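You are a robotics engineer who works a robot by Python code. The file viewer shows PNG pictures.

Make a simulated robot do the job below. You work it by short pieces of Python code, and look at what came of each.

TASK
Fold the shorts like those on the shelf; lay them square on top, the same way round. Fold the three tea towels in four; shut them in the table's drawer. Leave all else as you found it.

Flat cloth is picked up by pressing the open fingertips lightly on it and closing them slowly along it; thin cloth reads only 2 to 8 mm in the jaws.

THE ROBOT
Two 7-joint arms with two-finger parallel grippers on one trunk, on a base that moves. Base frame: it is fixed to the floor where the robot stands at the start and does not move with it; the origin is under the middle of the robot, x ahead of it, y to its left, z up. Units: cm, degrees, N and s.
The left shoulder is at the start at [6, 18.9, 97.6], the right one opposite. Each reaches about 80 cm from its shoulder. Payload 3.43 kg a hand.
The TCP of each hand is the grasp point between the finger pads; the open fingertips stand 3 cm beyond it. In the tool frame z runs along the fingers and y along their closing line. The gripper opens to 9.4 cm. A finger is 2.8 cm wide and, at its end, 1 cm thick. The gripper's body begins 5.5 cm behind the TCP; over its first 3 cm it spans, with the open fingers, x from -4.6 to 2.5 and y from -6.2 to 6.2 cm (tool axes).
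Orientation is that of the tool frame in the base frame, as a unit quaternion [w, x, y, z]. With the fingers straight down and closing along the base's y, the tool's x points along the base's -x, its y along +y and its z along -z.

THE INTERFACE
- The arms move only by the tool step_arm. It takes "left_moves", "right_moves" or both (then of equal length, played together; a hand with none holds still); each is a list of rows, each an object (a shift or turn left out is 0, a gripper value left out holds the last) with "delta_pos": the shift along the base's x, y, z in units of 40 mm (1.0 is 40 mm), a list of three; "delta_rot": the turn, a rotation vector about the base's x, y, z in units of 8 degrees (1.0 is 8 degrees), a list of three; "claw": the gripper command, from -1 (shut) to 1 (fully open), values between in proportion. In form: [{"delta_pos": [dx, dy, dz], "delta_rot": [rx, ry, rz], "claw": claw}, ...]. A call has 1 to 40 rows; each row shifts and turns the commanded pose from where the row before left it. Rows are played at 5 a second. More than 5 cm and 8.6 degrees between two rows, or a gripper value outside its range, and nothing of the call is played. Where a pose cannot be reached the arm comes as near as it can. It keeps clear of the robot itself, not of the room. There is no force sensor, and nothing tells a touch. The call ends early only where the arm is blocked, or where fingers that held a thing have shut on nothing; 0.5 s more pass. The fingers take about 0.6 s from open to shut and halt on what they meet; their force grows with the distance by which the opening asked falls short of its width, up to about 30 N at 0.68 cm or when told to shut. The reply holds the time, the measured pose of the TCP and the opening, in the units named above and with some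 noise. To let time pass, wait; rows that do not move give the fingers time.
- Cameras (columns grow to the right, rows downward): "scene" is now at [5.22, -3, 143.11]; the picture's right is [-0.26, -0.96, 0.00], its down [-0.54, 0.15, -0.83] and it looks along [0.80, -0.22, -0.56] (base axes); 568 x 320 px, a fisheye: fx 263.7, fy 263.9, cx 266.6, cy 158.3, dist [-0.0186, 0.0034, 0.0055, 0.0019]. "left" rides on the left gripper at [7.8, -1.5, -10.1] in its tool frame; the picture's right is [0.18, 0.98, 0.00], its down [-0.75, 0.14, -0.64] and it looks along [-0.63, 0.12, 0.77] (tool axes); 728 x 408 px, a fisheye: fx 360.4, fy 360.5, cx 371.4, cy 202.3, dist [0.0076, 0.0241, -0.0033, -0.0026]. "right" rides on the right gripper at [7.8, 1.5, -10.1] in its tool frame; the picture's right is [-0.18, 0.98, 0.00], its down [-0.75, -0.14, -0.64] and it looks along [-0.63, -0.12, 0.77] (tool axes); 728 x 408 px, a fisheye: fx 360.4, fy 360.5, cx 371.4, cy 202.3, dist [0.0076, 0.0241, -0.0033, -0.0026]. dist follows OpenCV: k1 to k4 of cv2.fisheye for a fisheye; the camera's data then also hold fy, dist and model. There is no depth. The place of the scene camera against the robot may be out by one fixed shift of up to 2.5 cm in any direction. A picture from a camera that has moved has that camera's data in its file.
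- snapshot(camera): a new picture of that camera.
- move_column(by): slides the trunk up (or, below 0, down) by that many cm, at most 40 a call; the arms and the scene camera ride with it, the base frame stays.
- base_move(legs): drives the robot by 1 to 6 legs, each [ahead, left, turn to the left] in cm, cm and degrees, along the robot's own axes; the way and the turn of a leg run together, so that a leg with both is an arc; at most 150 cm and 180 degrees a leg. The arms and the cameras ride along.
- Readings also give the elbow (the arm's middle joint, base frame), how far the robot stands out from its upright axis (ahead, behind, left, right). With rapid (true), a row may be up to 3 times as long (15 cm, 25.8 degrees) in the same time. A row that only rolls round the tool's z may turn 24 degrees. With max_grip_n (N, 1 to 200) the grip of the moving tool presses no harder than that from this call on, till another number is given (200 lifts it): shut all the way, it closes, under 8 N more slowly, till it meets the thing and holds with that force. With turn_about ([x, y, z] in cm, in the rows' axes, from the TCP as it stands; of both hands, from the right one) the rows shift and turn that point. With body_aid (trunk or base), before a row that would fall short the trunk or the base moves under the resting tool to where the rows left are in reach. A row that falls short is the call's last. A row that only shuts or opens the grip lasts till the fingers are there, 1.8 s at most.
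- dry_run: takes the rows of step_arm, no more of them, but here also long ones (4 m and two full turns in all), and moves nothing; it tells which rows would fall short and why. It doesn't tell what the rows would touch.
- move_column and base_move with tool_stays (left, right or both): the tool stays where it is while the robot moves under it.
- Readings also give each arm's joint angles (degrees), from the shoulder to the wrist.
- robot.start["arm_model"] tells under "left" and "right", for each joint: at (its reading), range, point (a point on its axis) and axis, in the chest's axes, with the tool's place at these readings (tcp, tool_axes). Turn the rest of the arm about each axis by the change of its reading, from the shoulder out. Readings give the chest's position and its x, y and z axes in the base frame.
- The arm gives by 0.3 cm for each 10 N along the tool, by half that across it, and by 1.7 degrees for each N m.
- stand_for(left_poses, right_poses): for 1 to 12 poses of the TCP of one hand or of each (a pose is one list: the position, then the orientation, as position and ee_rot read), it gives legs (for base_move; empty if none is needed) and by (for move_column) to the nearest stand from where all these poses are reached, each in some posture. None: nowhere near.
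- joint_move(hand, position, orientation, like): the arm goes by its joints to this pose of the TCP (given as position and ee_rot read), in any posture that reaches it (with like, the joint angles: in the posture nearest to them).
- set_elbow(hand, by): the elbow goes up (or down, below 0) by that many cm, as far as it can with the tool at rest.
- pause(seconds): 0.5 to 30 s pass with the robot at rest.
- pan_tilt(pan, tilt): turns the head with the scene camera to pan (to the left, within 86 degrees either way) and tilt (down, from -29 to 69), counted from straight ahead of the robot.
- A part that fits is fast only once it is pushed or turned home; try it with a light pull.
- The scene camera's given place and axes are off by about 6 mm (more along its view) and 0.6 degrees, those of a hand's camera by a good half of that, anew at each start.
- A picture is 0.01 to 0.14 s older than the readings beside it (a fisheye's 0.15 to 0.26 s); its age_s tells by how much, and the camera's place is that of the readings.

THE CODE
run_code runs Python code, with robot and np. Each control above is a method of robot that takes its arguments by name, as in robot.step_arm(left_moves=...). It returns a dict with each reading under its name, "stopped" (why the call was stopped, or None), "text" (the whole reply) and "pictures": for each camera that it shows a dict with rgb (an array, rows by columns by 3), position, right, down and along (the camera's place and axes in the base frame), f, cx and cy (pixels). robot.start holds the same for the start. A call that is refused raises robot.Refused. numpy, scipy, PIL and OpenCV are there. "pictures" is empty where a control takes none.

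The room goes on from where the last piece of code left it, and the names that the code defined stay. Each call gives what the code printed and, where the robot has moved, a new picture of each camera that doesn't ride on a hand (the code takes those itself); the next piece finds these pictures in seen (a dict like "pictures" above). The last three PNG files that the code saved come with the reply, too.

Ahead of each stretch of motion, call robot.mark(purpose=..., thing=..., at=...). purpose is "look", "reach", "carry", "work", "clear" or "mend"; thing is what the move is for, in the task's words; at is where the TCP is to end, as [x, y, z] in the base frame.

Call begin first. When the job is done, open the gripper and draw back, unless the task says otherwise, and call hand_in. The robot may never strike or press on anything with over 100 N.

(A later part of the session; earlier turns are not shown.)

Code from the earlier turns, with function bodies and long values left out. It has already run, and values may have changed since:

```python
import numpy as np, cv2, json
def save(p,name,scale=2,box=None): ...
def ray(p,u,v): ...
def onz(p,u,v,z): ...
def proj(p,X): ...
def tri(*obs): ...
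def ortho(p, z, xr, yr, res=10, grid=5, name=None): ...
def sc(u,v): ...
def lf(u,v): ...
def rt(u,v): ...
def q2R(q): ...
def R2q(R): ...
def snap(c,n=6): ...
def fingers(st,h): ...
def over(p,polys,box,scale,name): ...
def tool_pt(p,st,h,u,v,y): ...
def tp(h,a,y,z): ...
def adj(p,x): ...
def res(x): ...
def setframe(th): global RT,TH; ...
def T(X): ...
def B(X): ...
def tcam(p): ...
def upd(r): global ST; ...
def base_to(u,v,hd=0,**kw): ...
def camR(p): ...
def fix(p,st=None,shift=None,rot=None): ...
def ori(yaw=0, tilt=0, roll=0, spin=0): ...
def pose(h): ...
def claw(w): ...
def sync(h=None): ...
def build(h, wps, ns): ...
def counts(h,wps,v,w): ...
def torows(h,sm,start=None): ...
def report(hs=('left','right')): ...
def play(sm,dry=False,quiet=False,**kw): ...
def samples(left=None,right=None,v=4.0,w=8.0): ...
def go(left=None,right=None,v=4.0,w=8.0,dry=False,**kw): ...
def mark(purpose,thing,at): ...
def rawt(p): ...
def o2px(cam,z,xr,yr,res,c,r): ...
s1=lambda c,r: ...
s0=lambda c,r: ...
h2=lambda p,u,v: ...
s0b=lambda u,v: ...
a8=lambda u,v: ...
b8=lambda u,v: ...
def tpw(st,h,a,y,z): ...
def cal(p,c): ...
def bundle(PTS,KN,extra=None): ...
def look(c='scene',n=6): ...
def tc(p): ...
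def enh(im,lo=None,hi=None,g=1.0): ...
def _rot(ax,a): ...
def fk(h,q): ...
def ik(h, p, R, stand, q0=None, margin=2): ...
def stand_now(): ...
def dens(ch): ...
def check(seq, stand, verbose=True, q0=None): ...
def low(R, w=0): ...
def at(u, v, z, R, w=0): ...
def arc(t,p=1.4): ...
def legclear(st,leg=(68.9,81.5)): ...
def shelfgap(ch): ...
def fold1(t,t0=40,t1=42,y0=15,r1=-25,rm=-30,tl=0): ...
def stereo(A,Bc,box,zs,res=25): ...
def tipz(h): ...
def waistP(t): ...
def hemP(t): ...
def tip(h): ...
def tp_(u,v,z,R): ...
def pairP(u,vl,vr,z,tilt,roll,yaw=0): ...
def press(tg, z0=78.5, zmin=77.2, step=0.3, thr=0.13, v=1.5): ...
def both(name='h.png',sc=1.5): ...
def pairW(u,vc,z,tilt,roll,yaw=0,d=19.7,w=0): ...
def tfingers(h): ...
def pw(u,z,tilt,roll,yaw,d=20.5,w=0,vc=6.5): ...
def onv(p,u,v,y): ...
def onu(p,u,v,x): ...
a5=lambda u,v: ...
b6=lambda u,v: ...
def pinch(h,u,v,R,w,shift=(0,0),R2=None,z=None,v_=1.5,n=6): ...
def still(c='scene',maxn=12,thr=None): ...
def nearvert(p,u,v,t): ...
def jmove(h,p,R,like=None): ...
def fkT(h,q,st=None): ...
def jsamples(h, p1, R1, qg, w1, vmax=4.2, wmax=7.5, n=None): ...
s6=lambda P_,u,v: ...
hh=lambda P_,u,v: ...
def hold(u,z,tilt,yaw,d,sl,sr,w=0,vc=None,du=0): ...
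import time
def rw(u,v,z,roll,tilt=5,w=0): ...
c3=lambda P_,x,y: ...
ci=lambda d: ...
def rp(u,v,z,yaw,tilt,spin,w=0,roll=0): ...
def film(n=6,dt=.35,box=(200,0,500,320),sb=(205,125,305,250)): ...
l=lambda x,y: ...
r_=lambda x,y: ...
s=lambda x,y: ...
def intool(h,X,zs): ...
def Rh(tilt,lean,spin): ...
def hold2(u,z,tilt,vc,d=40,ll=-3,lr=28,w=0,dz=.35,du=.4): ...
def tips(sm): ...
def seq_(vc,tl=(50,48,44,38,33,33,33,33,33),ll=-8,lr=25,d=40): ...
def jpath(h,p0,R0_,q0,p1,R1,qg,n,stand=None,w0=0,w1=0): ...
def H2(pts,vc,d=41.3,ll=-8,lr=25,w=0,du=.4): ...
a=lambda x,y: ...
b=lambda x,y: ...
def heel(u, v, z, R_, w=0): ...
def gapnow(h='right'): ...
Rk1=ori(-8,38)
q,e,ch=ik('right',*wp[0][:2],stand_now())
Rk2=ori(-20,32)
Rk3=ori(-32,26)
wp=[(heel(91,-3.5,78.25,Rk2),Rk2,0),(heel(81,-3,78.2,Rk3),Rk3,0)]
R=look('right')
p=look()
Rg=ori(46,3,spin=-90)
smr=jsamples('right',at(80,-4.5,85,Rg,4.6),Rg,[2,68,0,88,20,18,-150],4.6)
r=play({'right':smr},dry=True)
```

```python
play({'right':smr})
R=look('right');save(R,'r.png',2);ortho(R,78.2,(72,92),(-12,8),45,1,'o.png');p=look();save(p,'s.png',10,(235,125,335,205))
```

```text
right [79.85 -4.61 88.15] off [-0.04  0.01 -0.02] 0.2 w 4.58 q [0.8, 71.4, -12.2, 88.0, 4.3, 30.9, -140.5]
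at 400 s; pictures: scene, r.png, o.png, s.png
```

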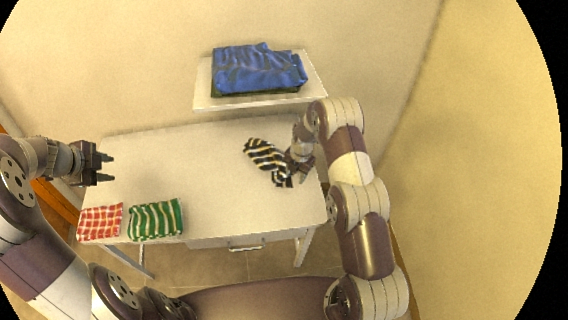

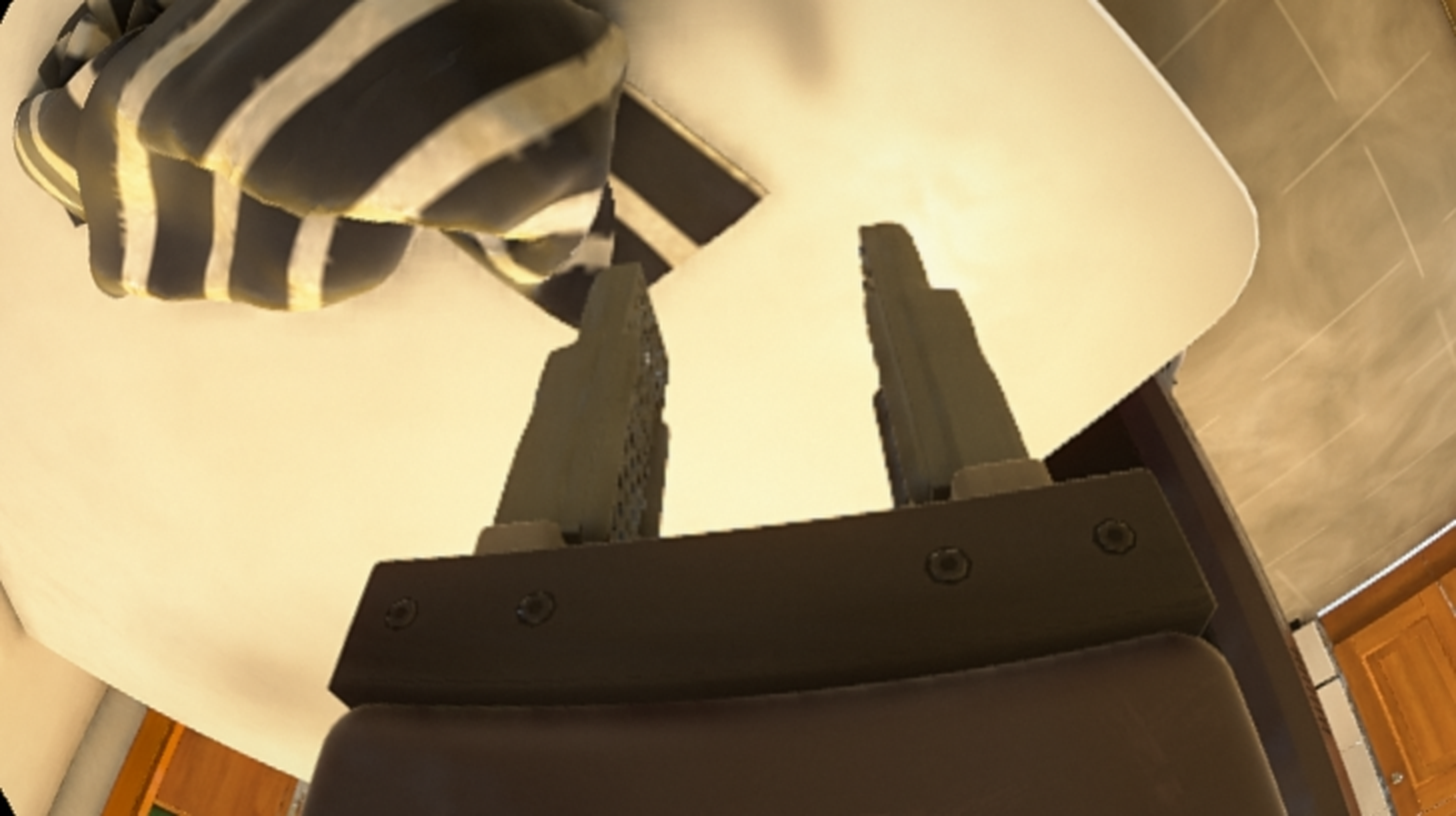

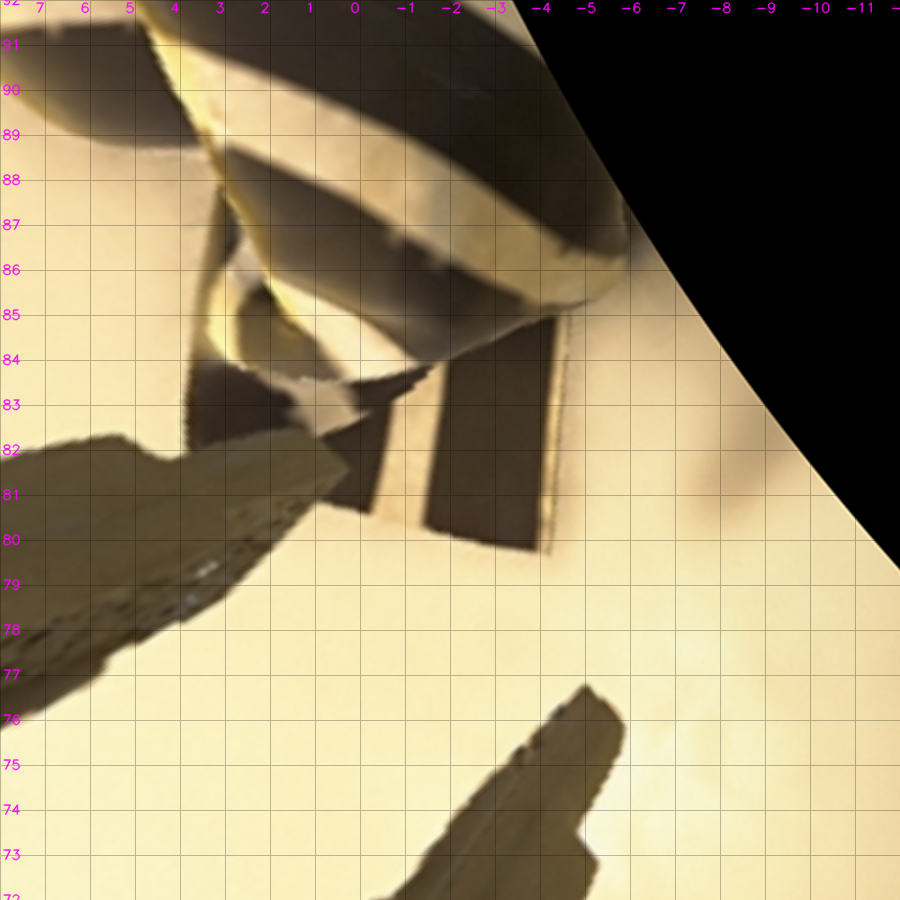

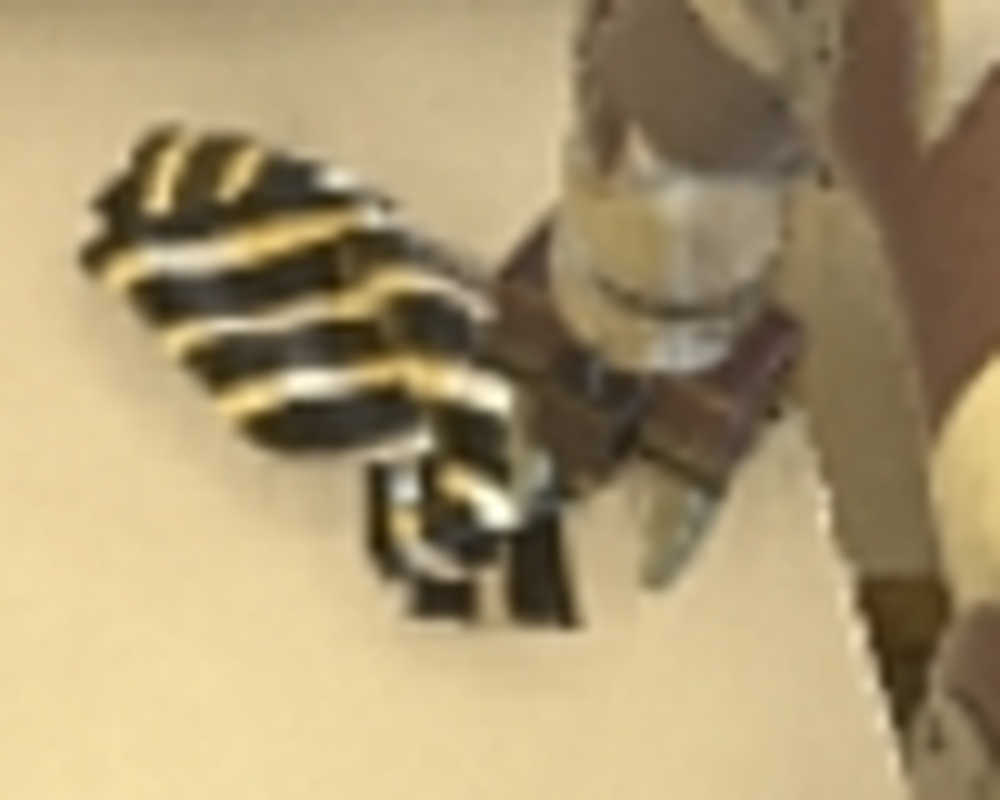

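```python
K=np.array([79.7,-4.25]);dg=np.array([np.cos(np.radians(38)),np.sin(np.radians(38))]);w=4.6
ci=lambda d:K+(d-w/2)*dg
Rg=ori(38,2,spin=-90);Rg2=ori(38,4,spin=-90);Rg3=ori(38,7,spin=-90)
go(right=[(at(*ci(2.2),80,Rg,w),Rg,w,2.5),(at(*ci(2.9),78.9,Rg,w),Rg,w,1)])
z=press({'right':(*ci(2.9),Rg,w)},z0=78.3,zmin=77.6,step=.2,thr=.2)['right']
R=look('right');save(R,'r.png',3,(170,30,570,280))
c1=ci(2.9);c2=c1-.6*dg
wp=[(at(*c2,z,Rg2,3.2),Rg2,3.2,None,4),(at(*c2,z,Rg3,.4),Rg3,.4,None,7),(None,None,0,None,1)]
go(right=wp)
R=look('right');save(R,'r2.png',3,(170,30,570,280))
```

```text
right [80.06 -3.94 81.96] off [-0.03  0.01 -0.05] 0.6 w 4.58 q [-0.4, 80.7, -10.7, 79.4, 2.2, 29.3, -129.5]
right 78.3 78.34 [-0.05  0.04  0.03] | 
right 78.1 78.32 [-0.06  0.03  0.21] | 
right [79.4  -4.42 81.42] off [-0.01  0.05  0.2 ] 0.2 w 0.0 q [1.7, 78.1, -8.2, 84.9, 13.2, 20.1, -141.9]
at 405 s; pictures: scene, r.png, r2.png
```

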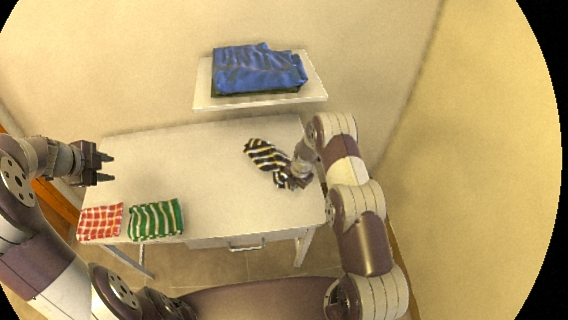

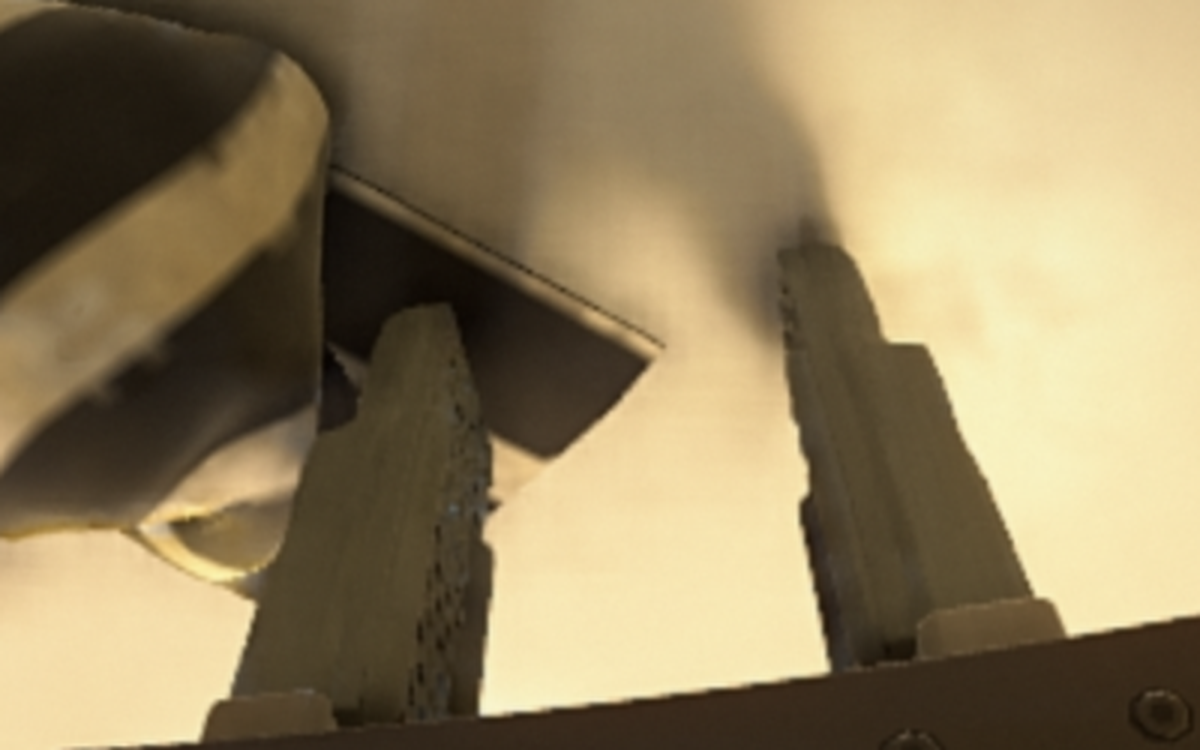

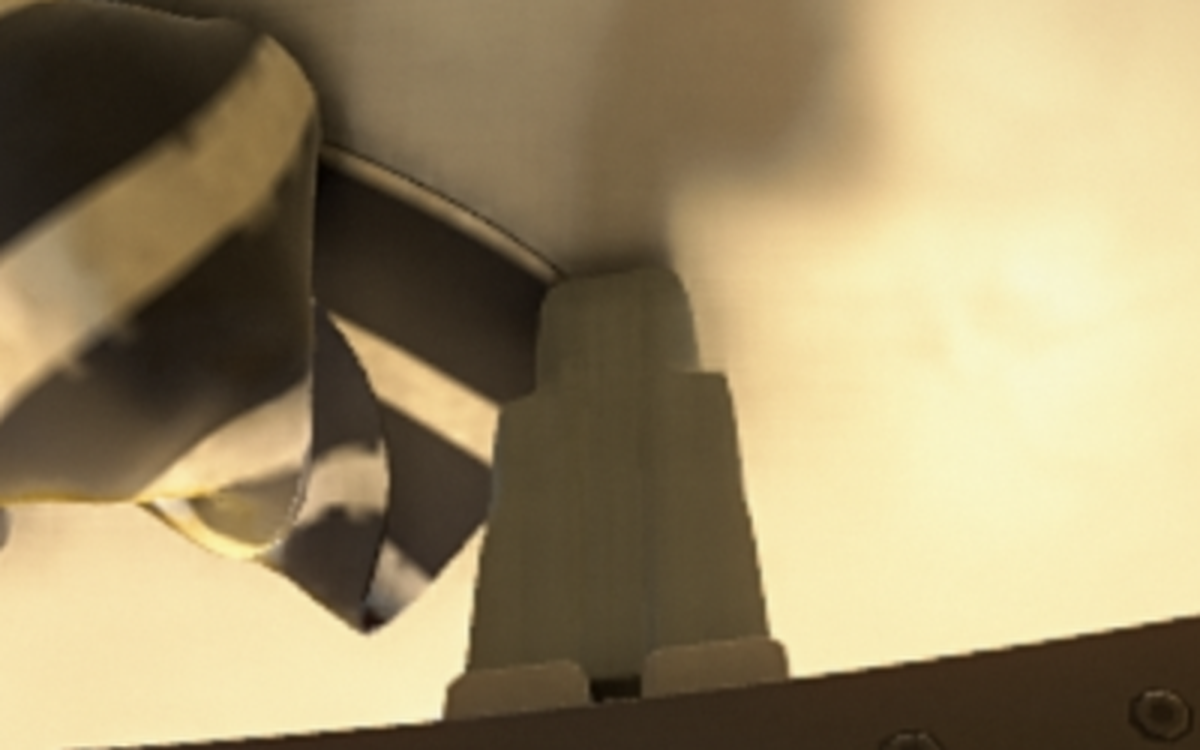

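```python
mark('mend','black tea towel corner',(80,-4,81.5))
Rg=ori(38,-.5,spin=-90)
go(right=[(at(*c2,79.6,Rg2,.5),Rg2,.5,1.5),(at(*ci(2.9),79.5,Rg,w),Rg,w,None,3)])
R=look('right');save(R,'r.png',3,(170,30,570,280));ortho(R,78.3,(74,88),(-9,5),55,1,'o.png')
```

```text
right [80.15 -3.84 82.47] off [-0.05  0.02 -0.06] 0.1 w 4.58 q [-1.1, 80.8, -10.8, 77.6, -0.6, 32.9, -126.3]
at 406 s; pictures: scene, r.png, o.png
```

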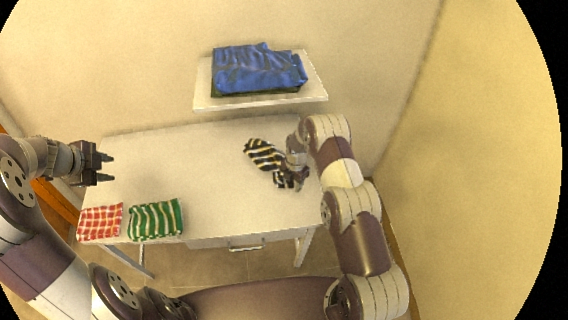

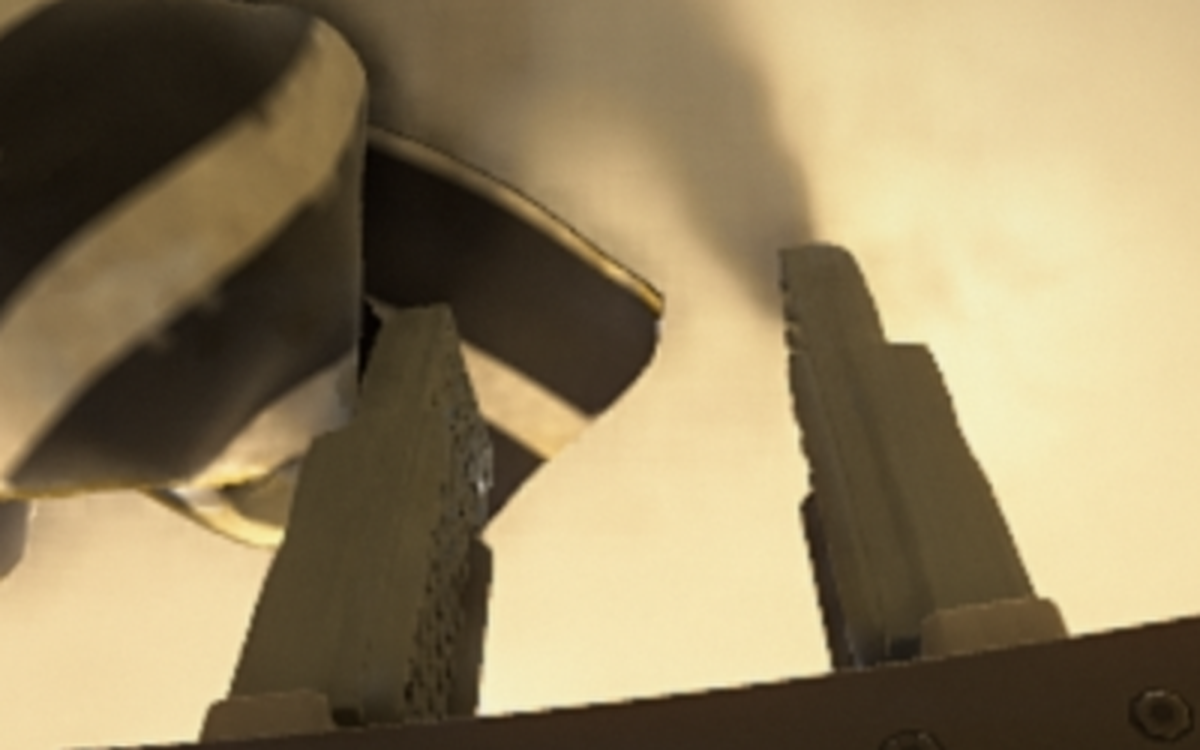

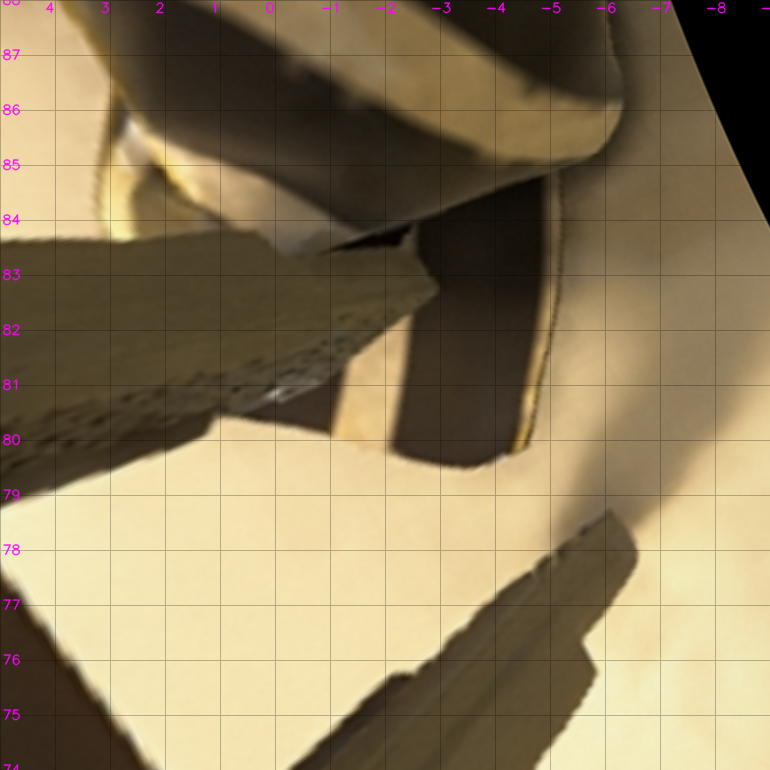

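```python
c1=ci(2.6)
go(right=[(at(*c1,78.6,Rg,w),Rg,w,1)])
z=press({'right':(*c1,Rg,w)},z0=78.25,zmin=77.6,step=.2,thr=.3)['right']
R=look('right');save(R,'r.png',3,(170,30,570,280))
```

```text
right [79.89 -4.04 81.6 ] off [-0.07  0.01 -0.03] 0.1 w 4.58 q [-0.9, 81.6, -10.4, 77.3, -0.5, 31.9, -126.7]
right 78.25 78.5 [-0.03  0.04  0.24] | 
right 78.05 78.49 [0.01 0.04 0.42] |
at 408 s; pictures: scene, r.png
```

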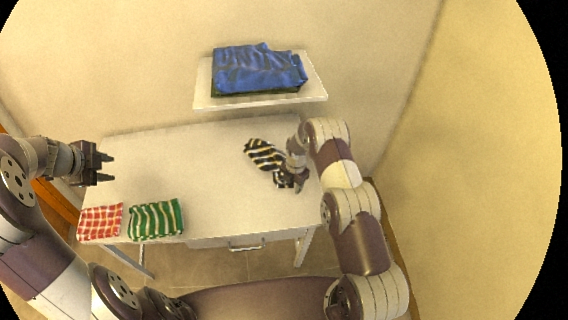

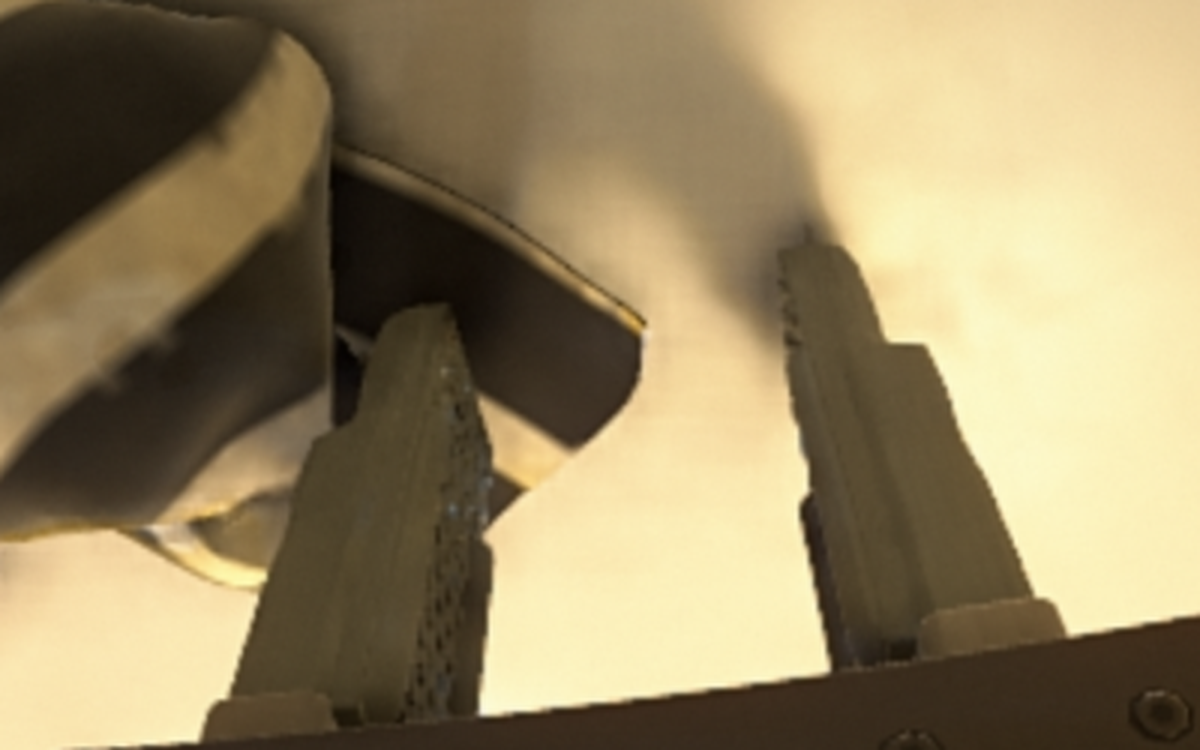

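```python
Rg2=ori(38,.8,spin=-90);Rg3=ori(38,2,spin=-90);c2=c1+.3*dg
wp=[(at(*c2,78.1,Rg2,3),Rg2,3,None,4),(at(*(c2+.3*dg),78.1,Rg3,.4),Rg3,.4,None,7),(None,None,0,None,1)]
go(right=wp)
R=look('right');save(R,'r2.png',3,(170,30,570,280))
```

```text
right [80.37 -3.69 81.48] off [0.05 0.07 0.34] 0.2 w 0.24 q [-0.6, 81.5, -9.9, 77.5, 2.6, 29.2, -129.6]
at 415 s; pictures: scene, r2.png
```

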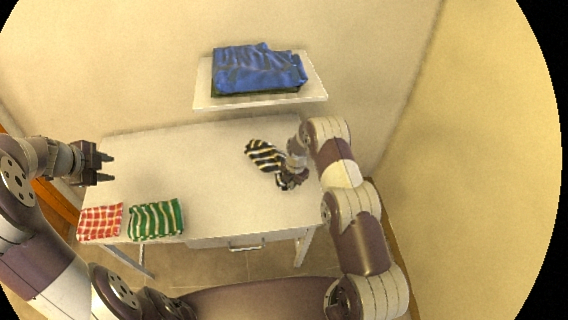

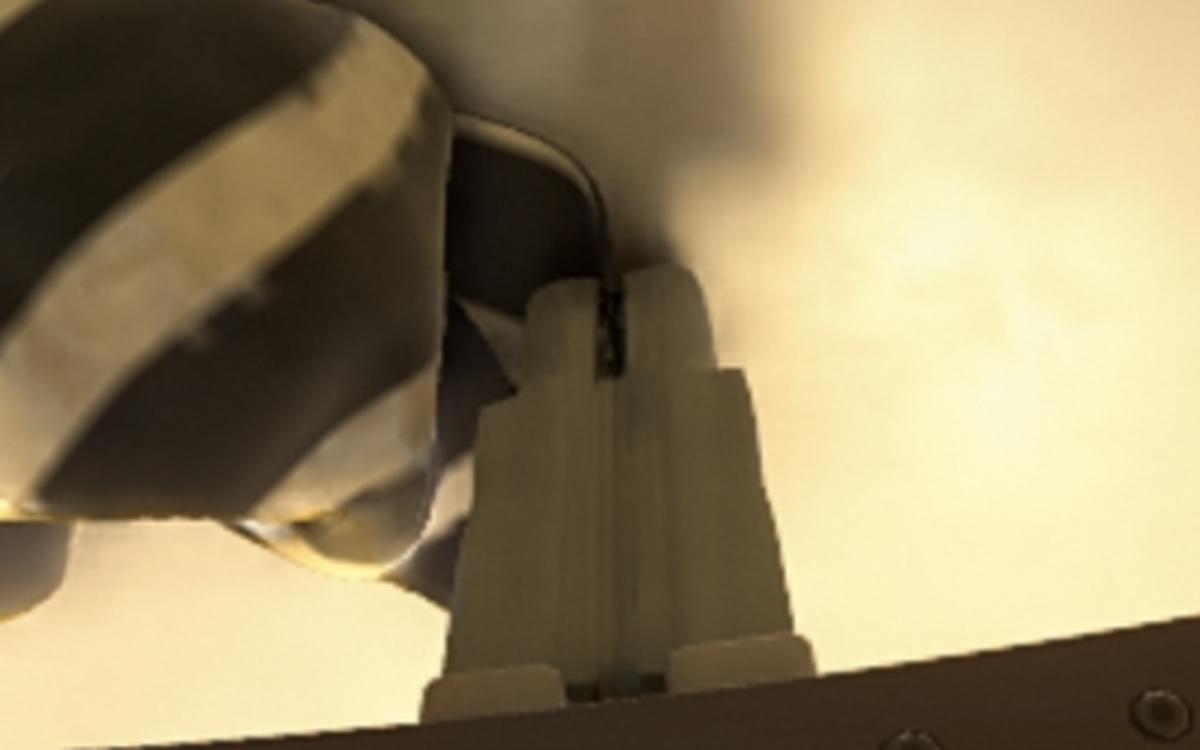

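```python
st=stand_now()
wr=[rp(79,-3,85,36,6,-92)+(2.5,),rp(75.5,5,105,26,22,-125),rp(72,14,128.5,20,42,-168)]
smr=samples(right=wr,v=3)['right'];n=len(smr)
PL=rp(62,25,90,-42,70,0,3.6)
sml=jsamples('left',PL[0],PL[1],[0,60,30,118,-45,-90,-15],3.6,n=n)
print(n,len(sml))
if len(sml)>n:smr=smr+[smr[-1]]*(len(sml)-n)
sm={'left':sml,'right':smr};print(tips(sm)['left'].round()[::3])
r=play(sm,dry=True);print(check({h:sm[h][::4] for h in sm},st))
```

```text
left q [ 24.  61.  35. 120. -60. -87. -33.] rows 20
20 20
[[ 67.  46. 114.]
 [ 67.  41. 110.]
 [ 66.  36. 106.]
 [ 66.  32. 104.]
 [ 66.  28. 101.]
 [ 65.  26.  97.]
 [ 63.  25.  92.]]
dry 20 every row is in reach
0 l e0.0 [35, 2, 14, 115, -137, -40, 22] r e0.0 [0, 77, -9, 82, 4, 27, -131] gap 38
1 l e0.0 [33, 10, 20, 114, -125, -48, 13] r e0.0 [-2, 58, -8, 102, 12, 20, -143] gap 38
2 l e0.0 [32, 19, 27, 113, -112, -57, 5] r e0.0 [-7, 41, -10, 116, 20, 17, -156] gap 32
3 l e0.0 [29, 28, 35, 111, -96, -66, -5] r e0.0 [-13, 26, -13, 124, 12, 18, -157] gap 25
4 l e0.0 [27, 39, 47, 109, -77, -76, -17] r e0.0 [-21, 15, -18, 125, -3, 24, -152] gap 30
(0.01, np.float64(24.8))
at 415 s; pictures: scene
```

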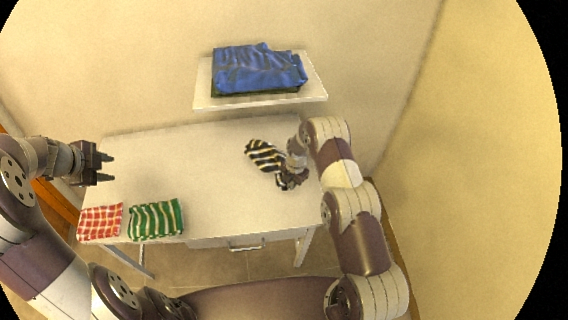

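```python
mark('work','black tea towel, lift by a corner',(70,13.3,130.7))
play(sm)
time.sleep(3)
L=look('left',2);p=look(n=3);R=look('right',2)
save(L,'l.png',2);save(p,'s.png',8,(190,100,310,240));save(R,'r.png',4,(280,40,560,270))
```

```text
left [59.95 26.83 91.02] off [ 0.04 -0.06 -0.01] 0.2 w 3.6 q [24.3, 46.4, 56.4, 106.5, -59.9, -83.4, -26.8]
right [ 70.15  13.45 130.65] off [ 0.03  0.14 -0.08] 0.5 w 0.21 q [-27.3, 6.7, -16.0, 118.1, -10.2, 30.0, -153.3]
at 424 s; pictures: scene, l.png, s.png, r.png
```

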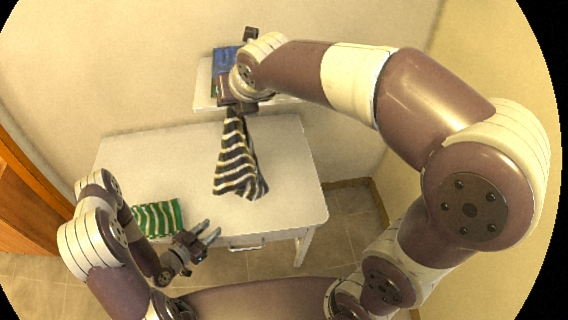

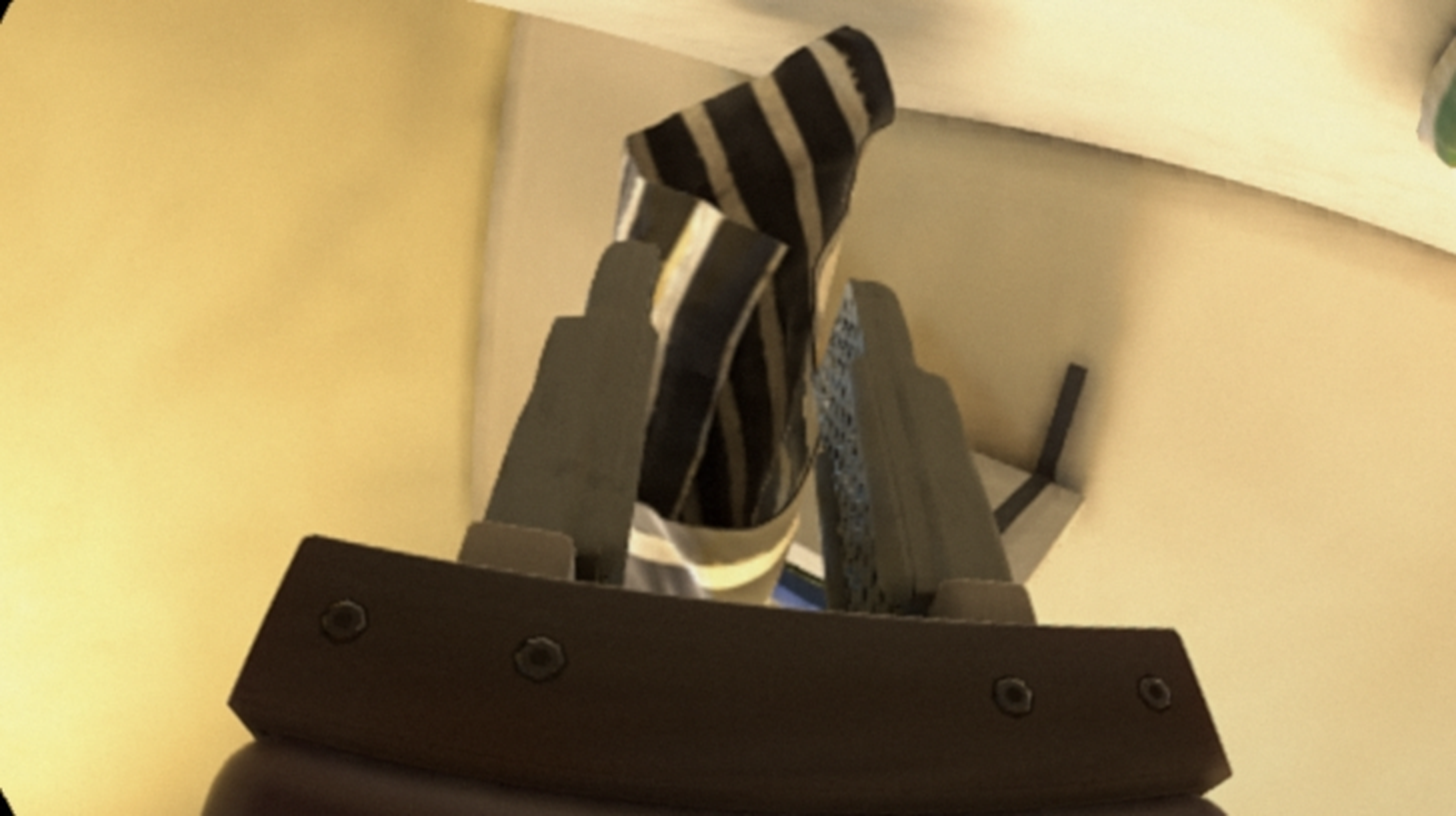

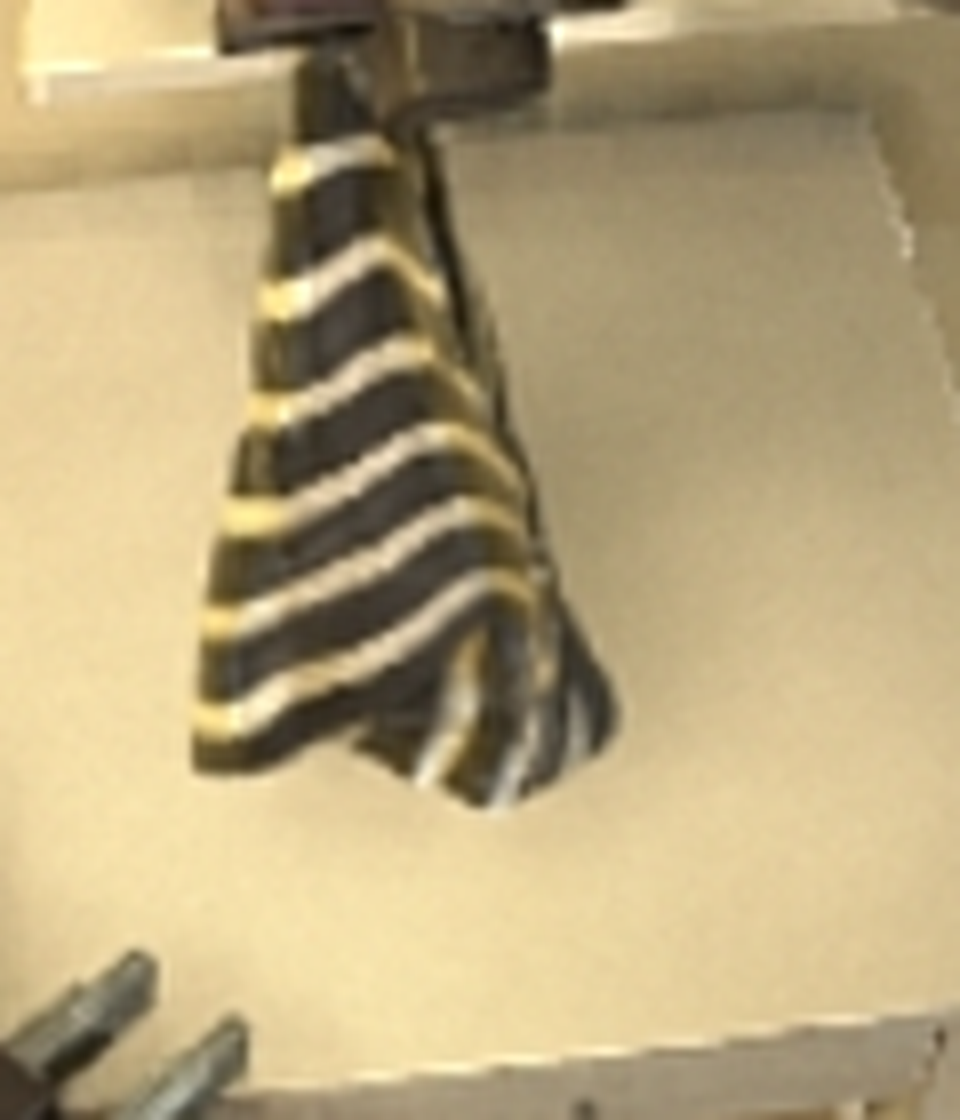

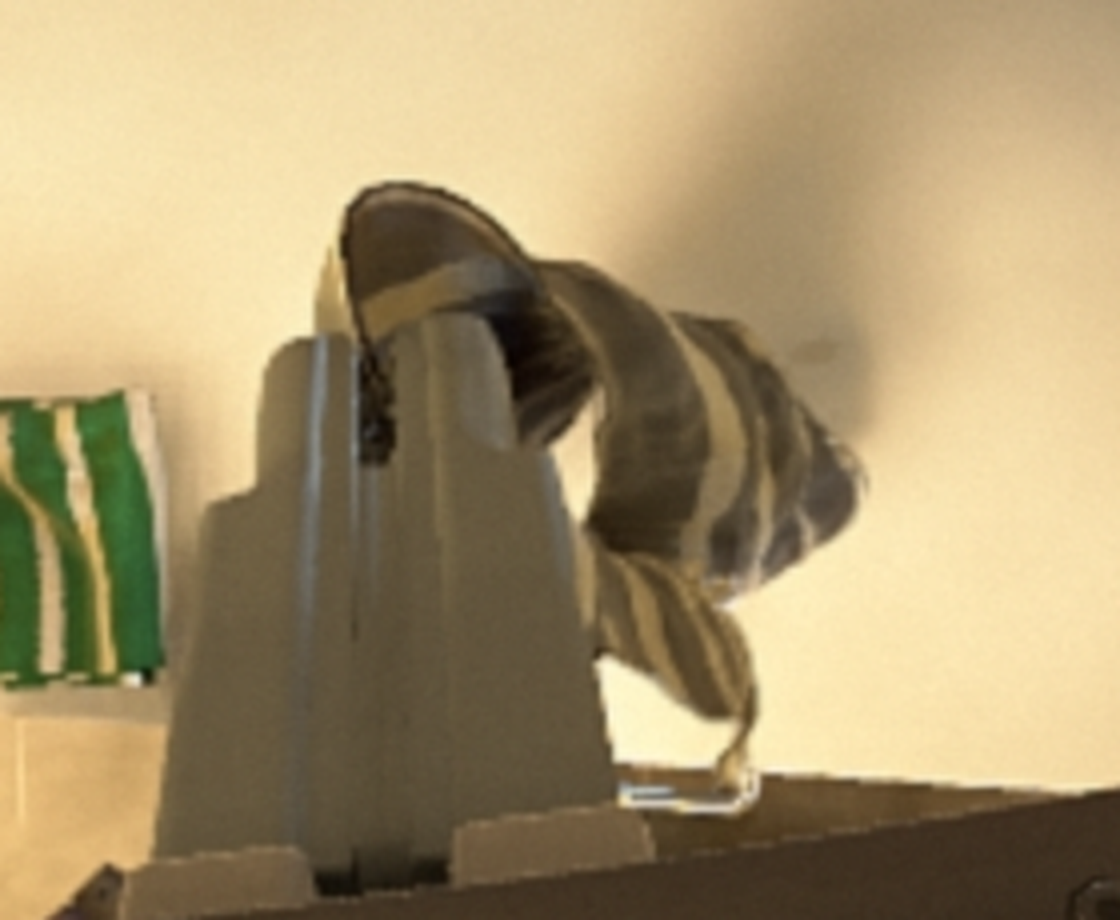

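```python
F=film(4,.5,box=(250,0,520,320),sb=(200,110,300,235))
L=look('left',2);p=look(n=3);R=look('right',2)
save(L,'l.png',4,(260,0,540,310));save(p,'s.png',12,(205,150,285,215))
```

```text
at 429 s; pictures: m.png, l.png, s.png
```

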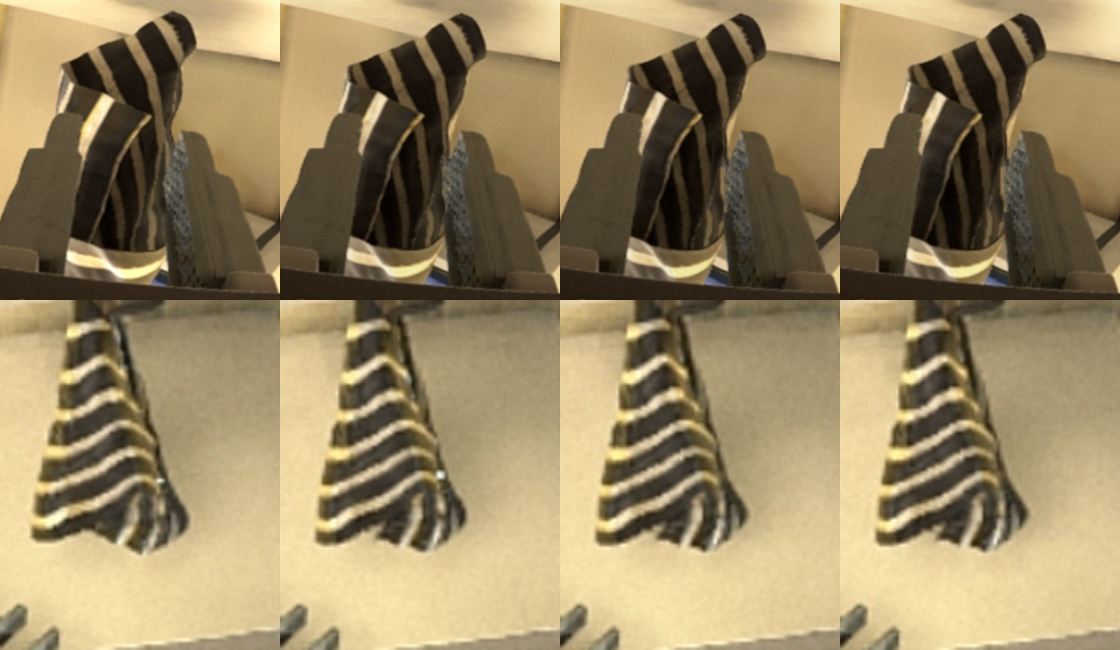

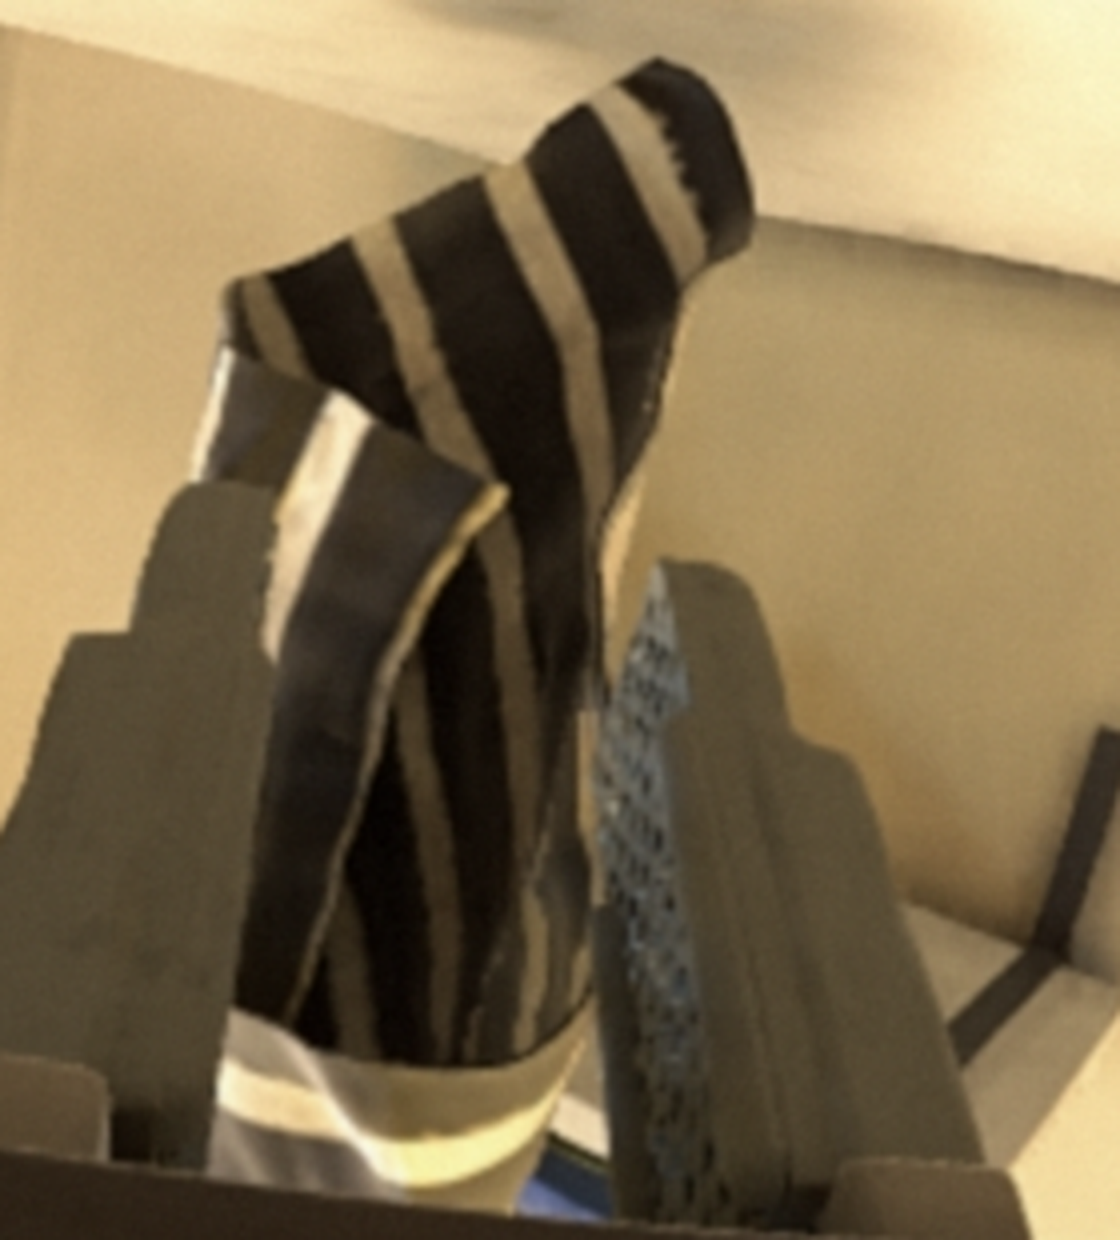

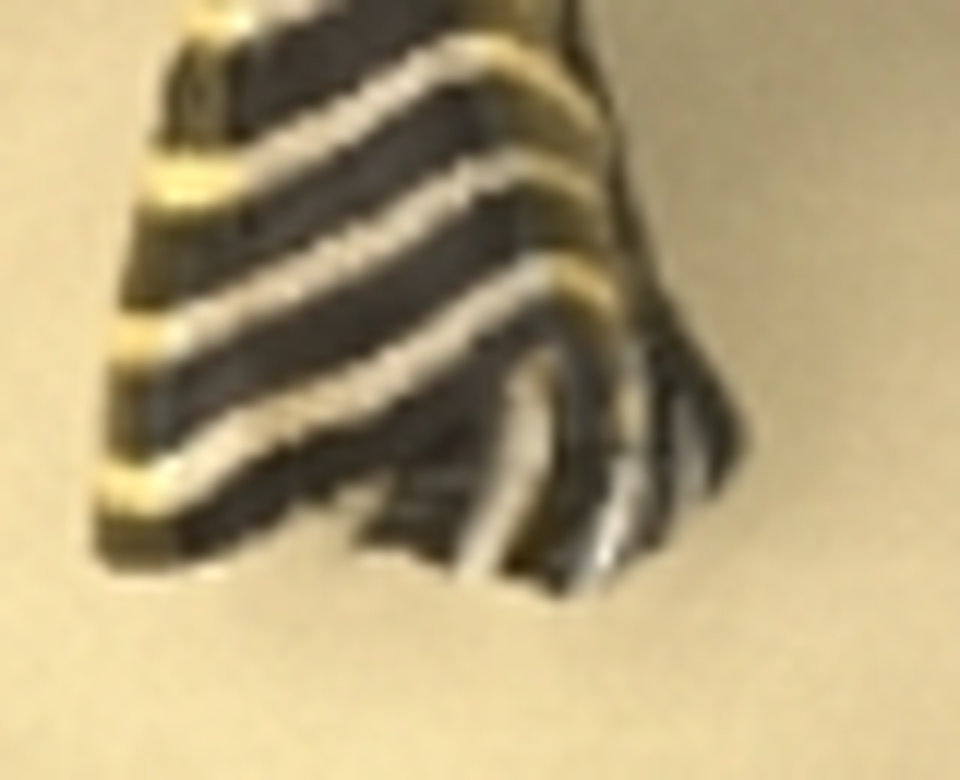

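```python
l=lambda x,y:(L,260+x/4-.375,y/4-.375);s=lambda x,y:(p,205+x/12-.46,150+y/12-.46)
C,e=tri(l(508,488),s(340,545));print('corner',C,e)
print('stripe1',tri(l(352,405),s(475,578)),'stripe2',tri(l(228,348),s(590,592)))
print('short hem',tri(l(470,1066),s(140,572)))
for z in(80,82,84):print(z,onz(*l(660,60),z).round(1))
Cg=C+np.array([-.1,-2.2,1.0])
for yaw in(-80,-70):
    x=rp(*Cg,yaw,78,0,3.4);print(ik('left',x[0],x[1],stand_now())[:2])
```

```text
corner [72.48 17.97 89.7 ] [0.1, 0.1]
stripe1 (array([71.6 , 14.51, 88.76]), [0.18, 0.18]) stripe2 (array([71.08, 11.41, 88.12]), [0.14, 0.14])
short hem (array([67.53, 22.54, 97.84]), [0.32, 0.32])
80 [79.1 15.4 80. ]
82 [70.6 20.8 82. ]
84 [62.1 26.1 84. ]
(array([  8.02896372,  64.27601942,  30.15606905,  75.92833997,
       -90.14940912, -77.8368016 ,   9.93345284]), 0.006063038978669878)
(array([  7.20680465,  59.72976688,  35.9241828 ,  81.78643774,
       -77.801995  , -77.42452385,   2.63471883]), 0.0002749591446065345)
at 429 s; pictures: none, as the robot has not moved
```

```python
mark('reach','black tea towel, second corner',(72.3,24.5,91))
wp=[rp(68,25.5,90.4,-72,77,0,3.8),rp(72.3,21.5,90.6,-92,80,0,3.8)]
r=go(left=wp+[rp(72.1,15.8,90.4,-92,80,0,3.8)],dry=True)
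if 'short' not in r['text']:go(left=wp,v=2)
time.sleep(1)
L=look('left',2);p=look(n=3)
save(L,'l.png',2);save(p,'s.png',12,(190,150,285,215));print(tip('left'))
```

```text
dry 9 every row is in reach
left [72.38 24.4  91.16] off [-0.02 -0.06  0.04] 0.2 w 3.92 q [15.3, 73.6, 22.0, 63.5, -109.7, -86.8, 19.9]
[72.27939539 21.44221465 90.64401882]
at 432 s; pictures: scene, l.png, s.png
```

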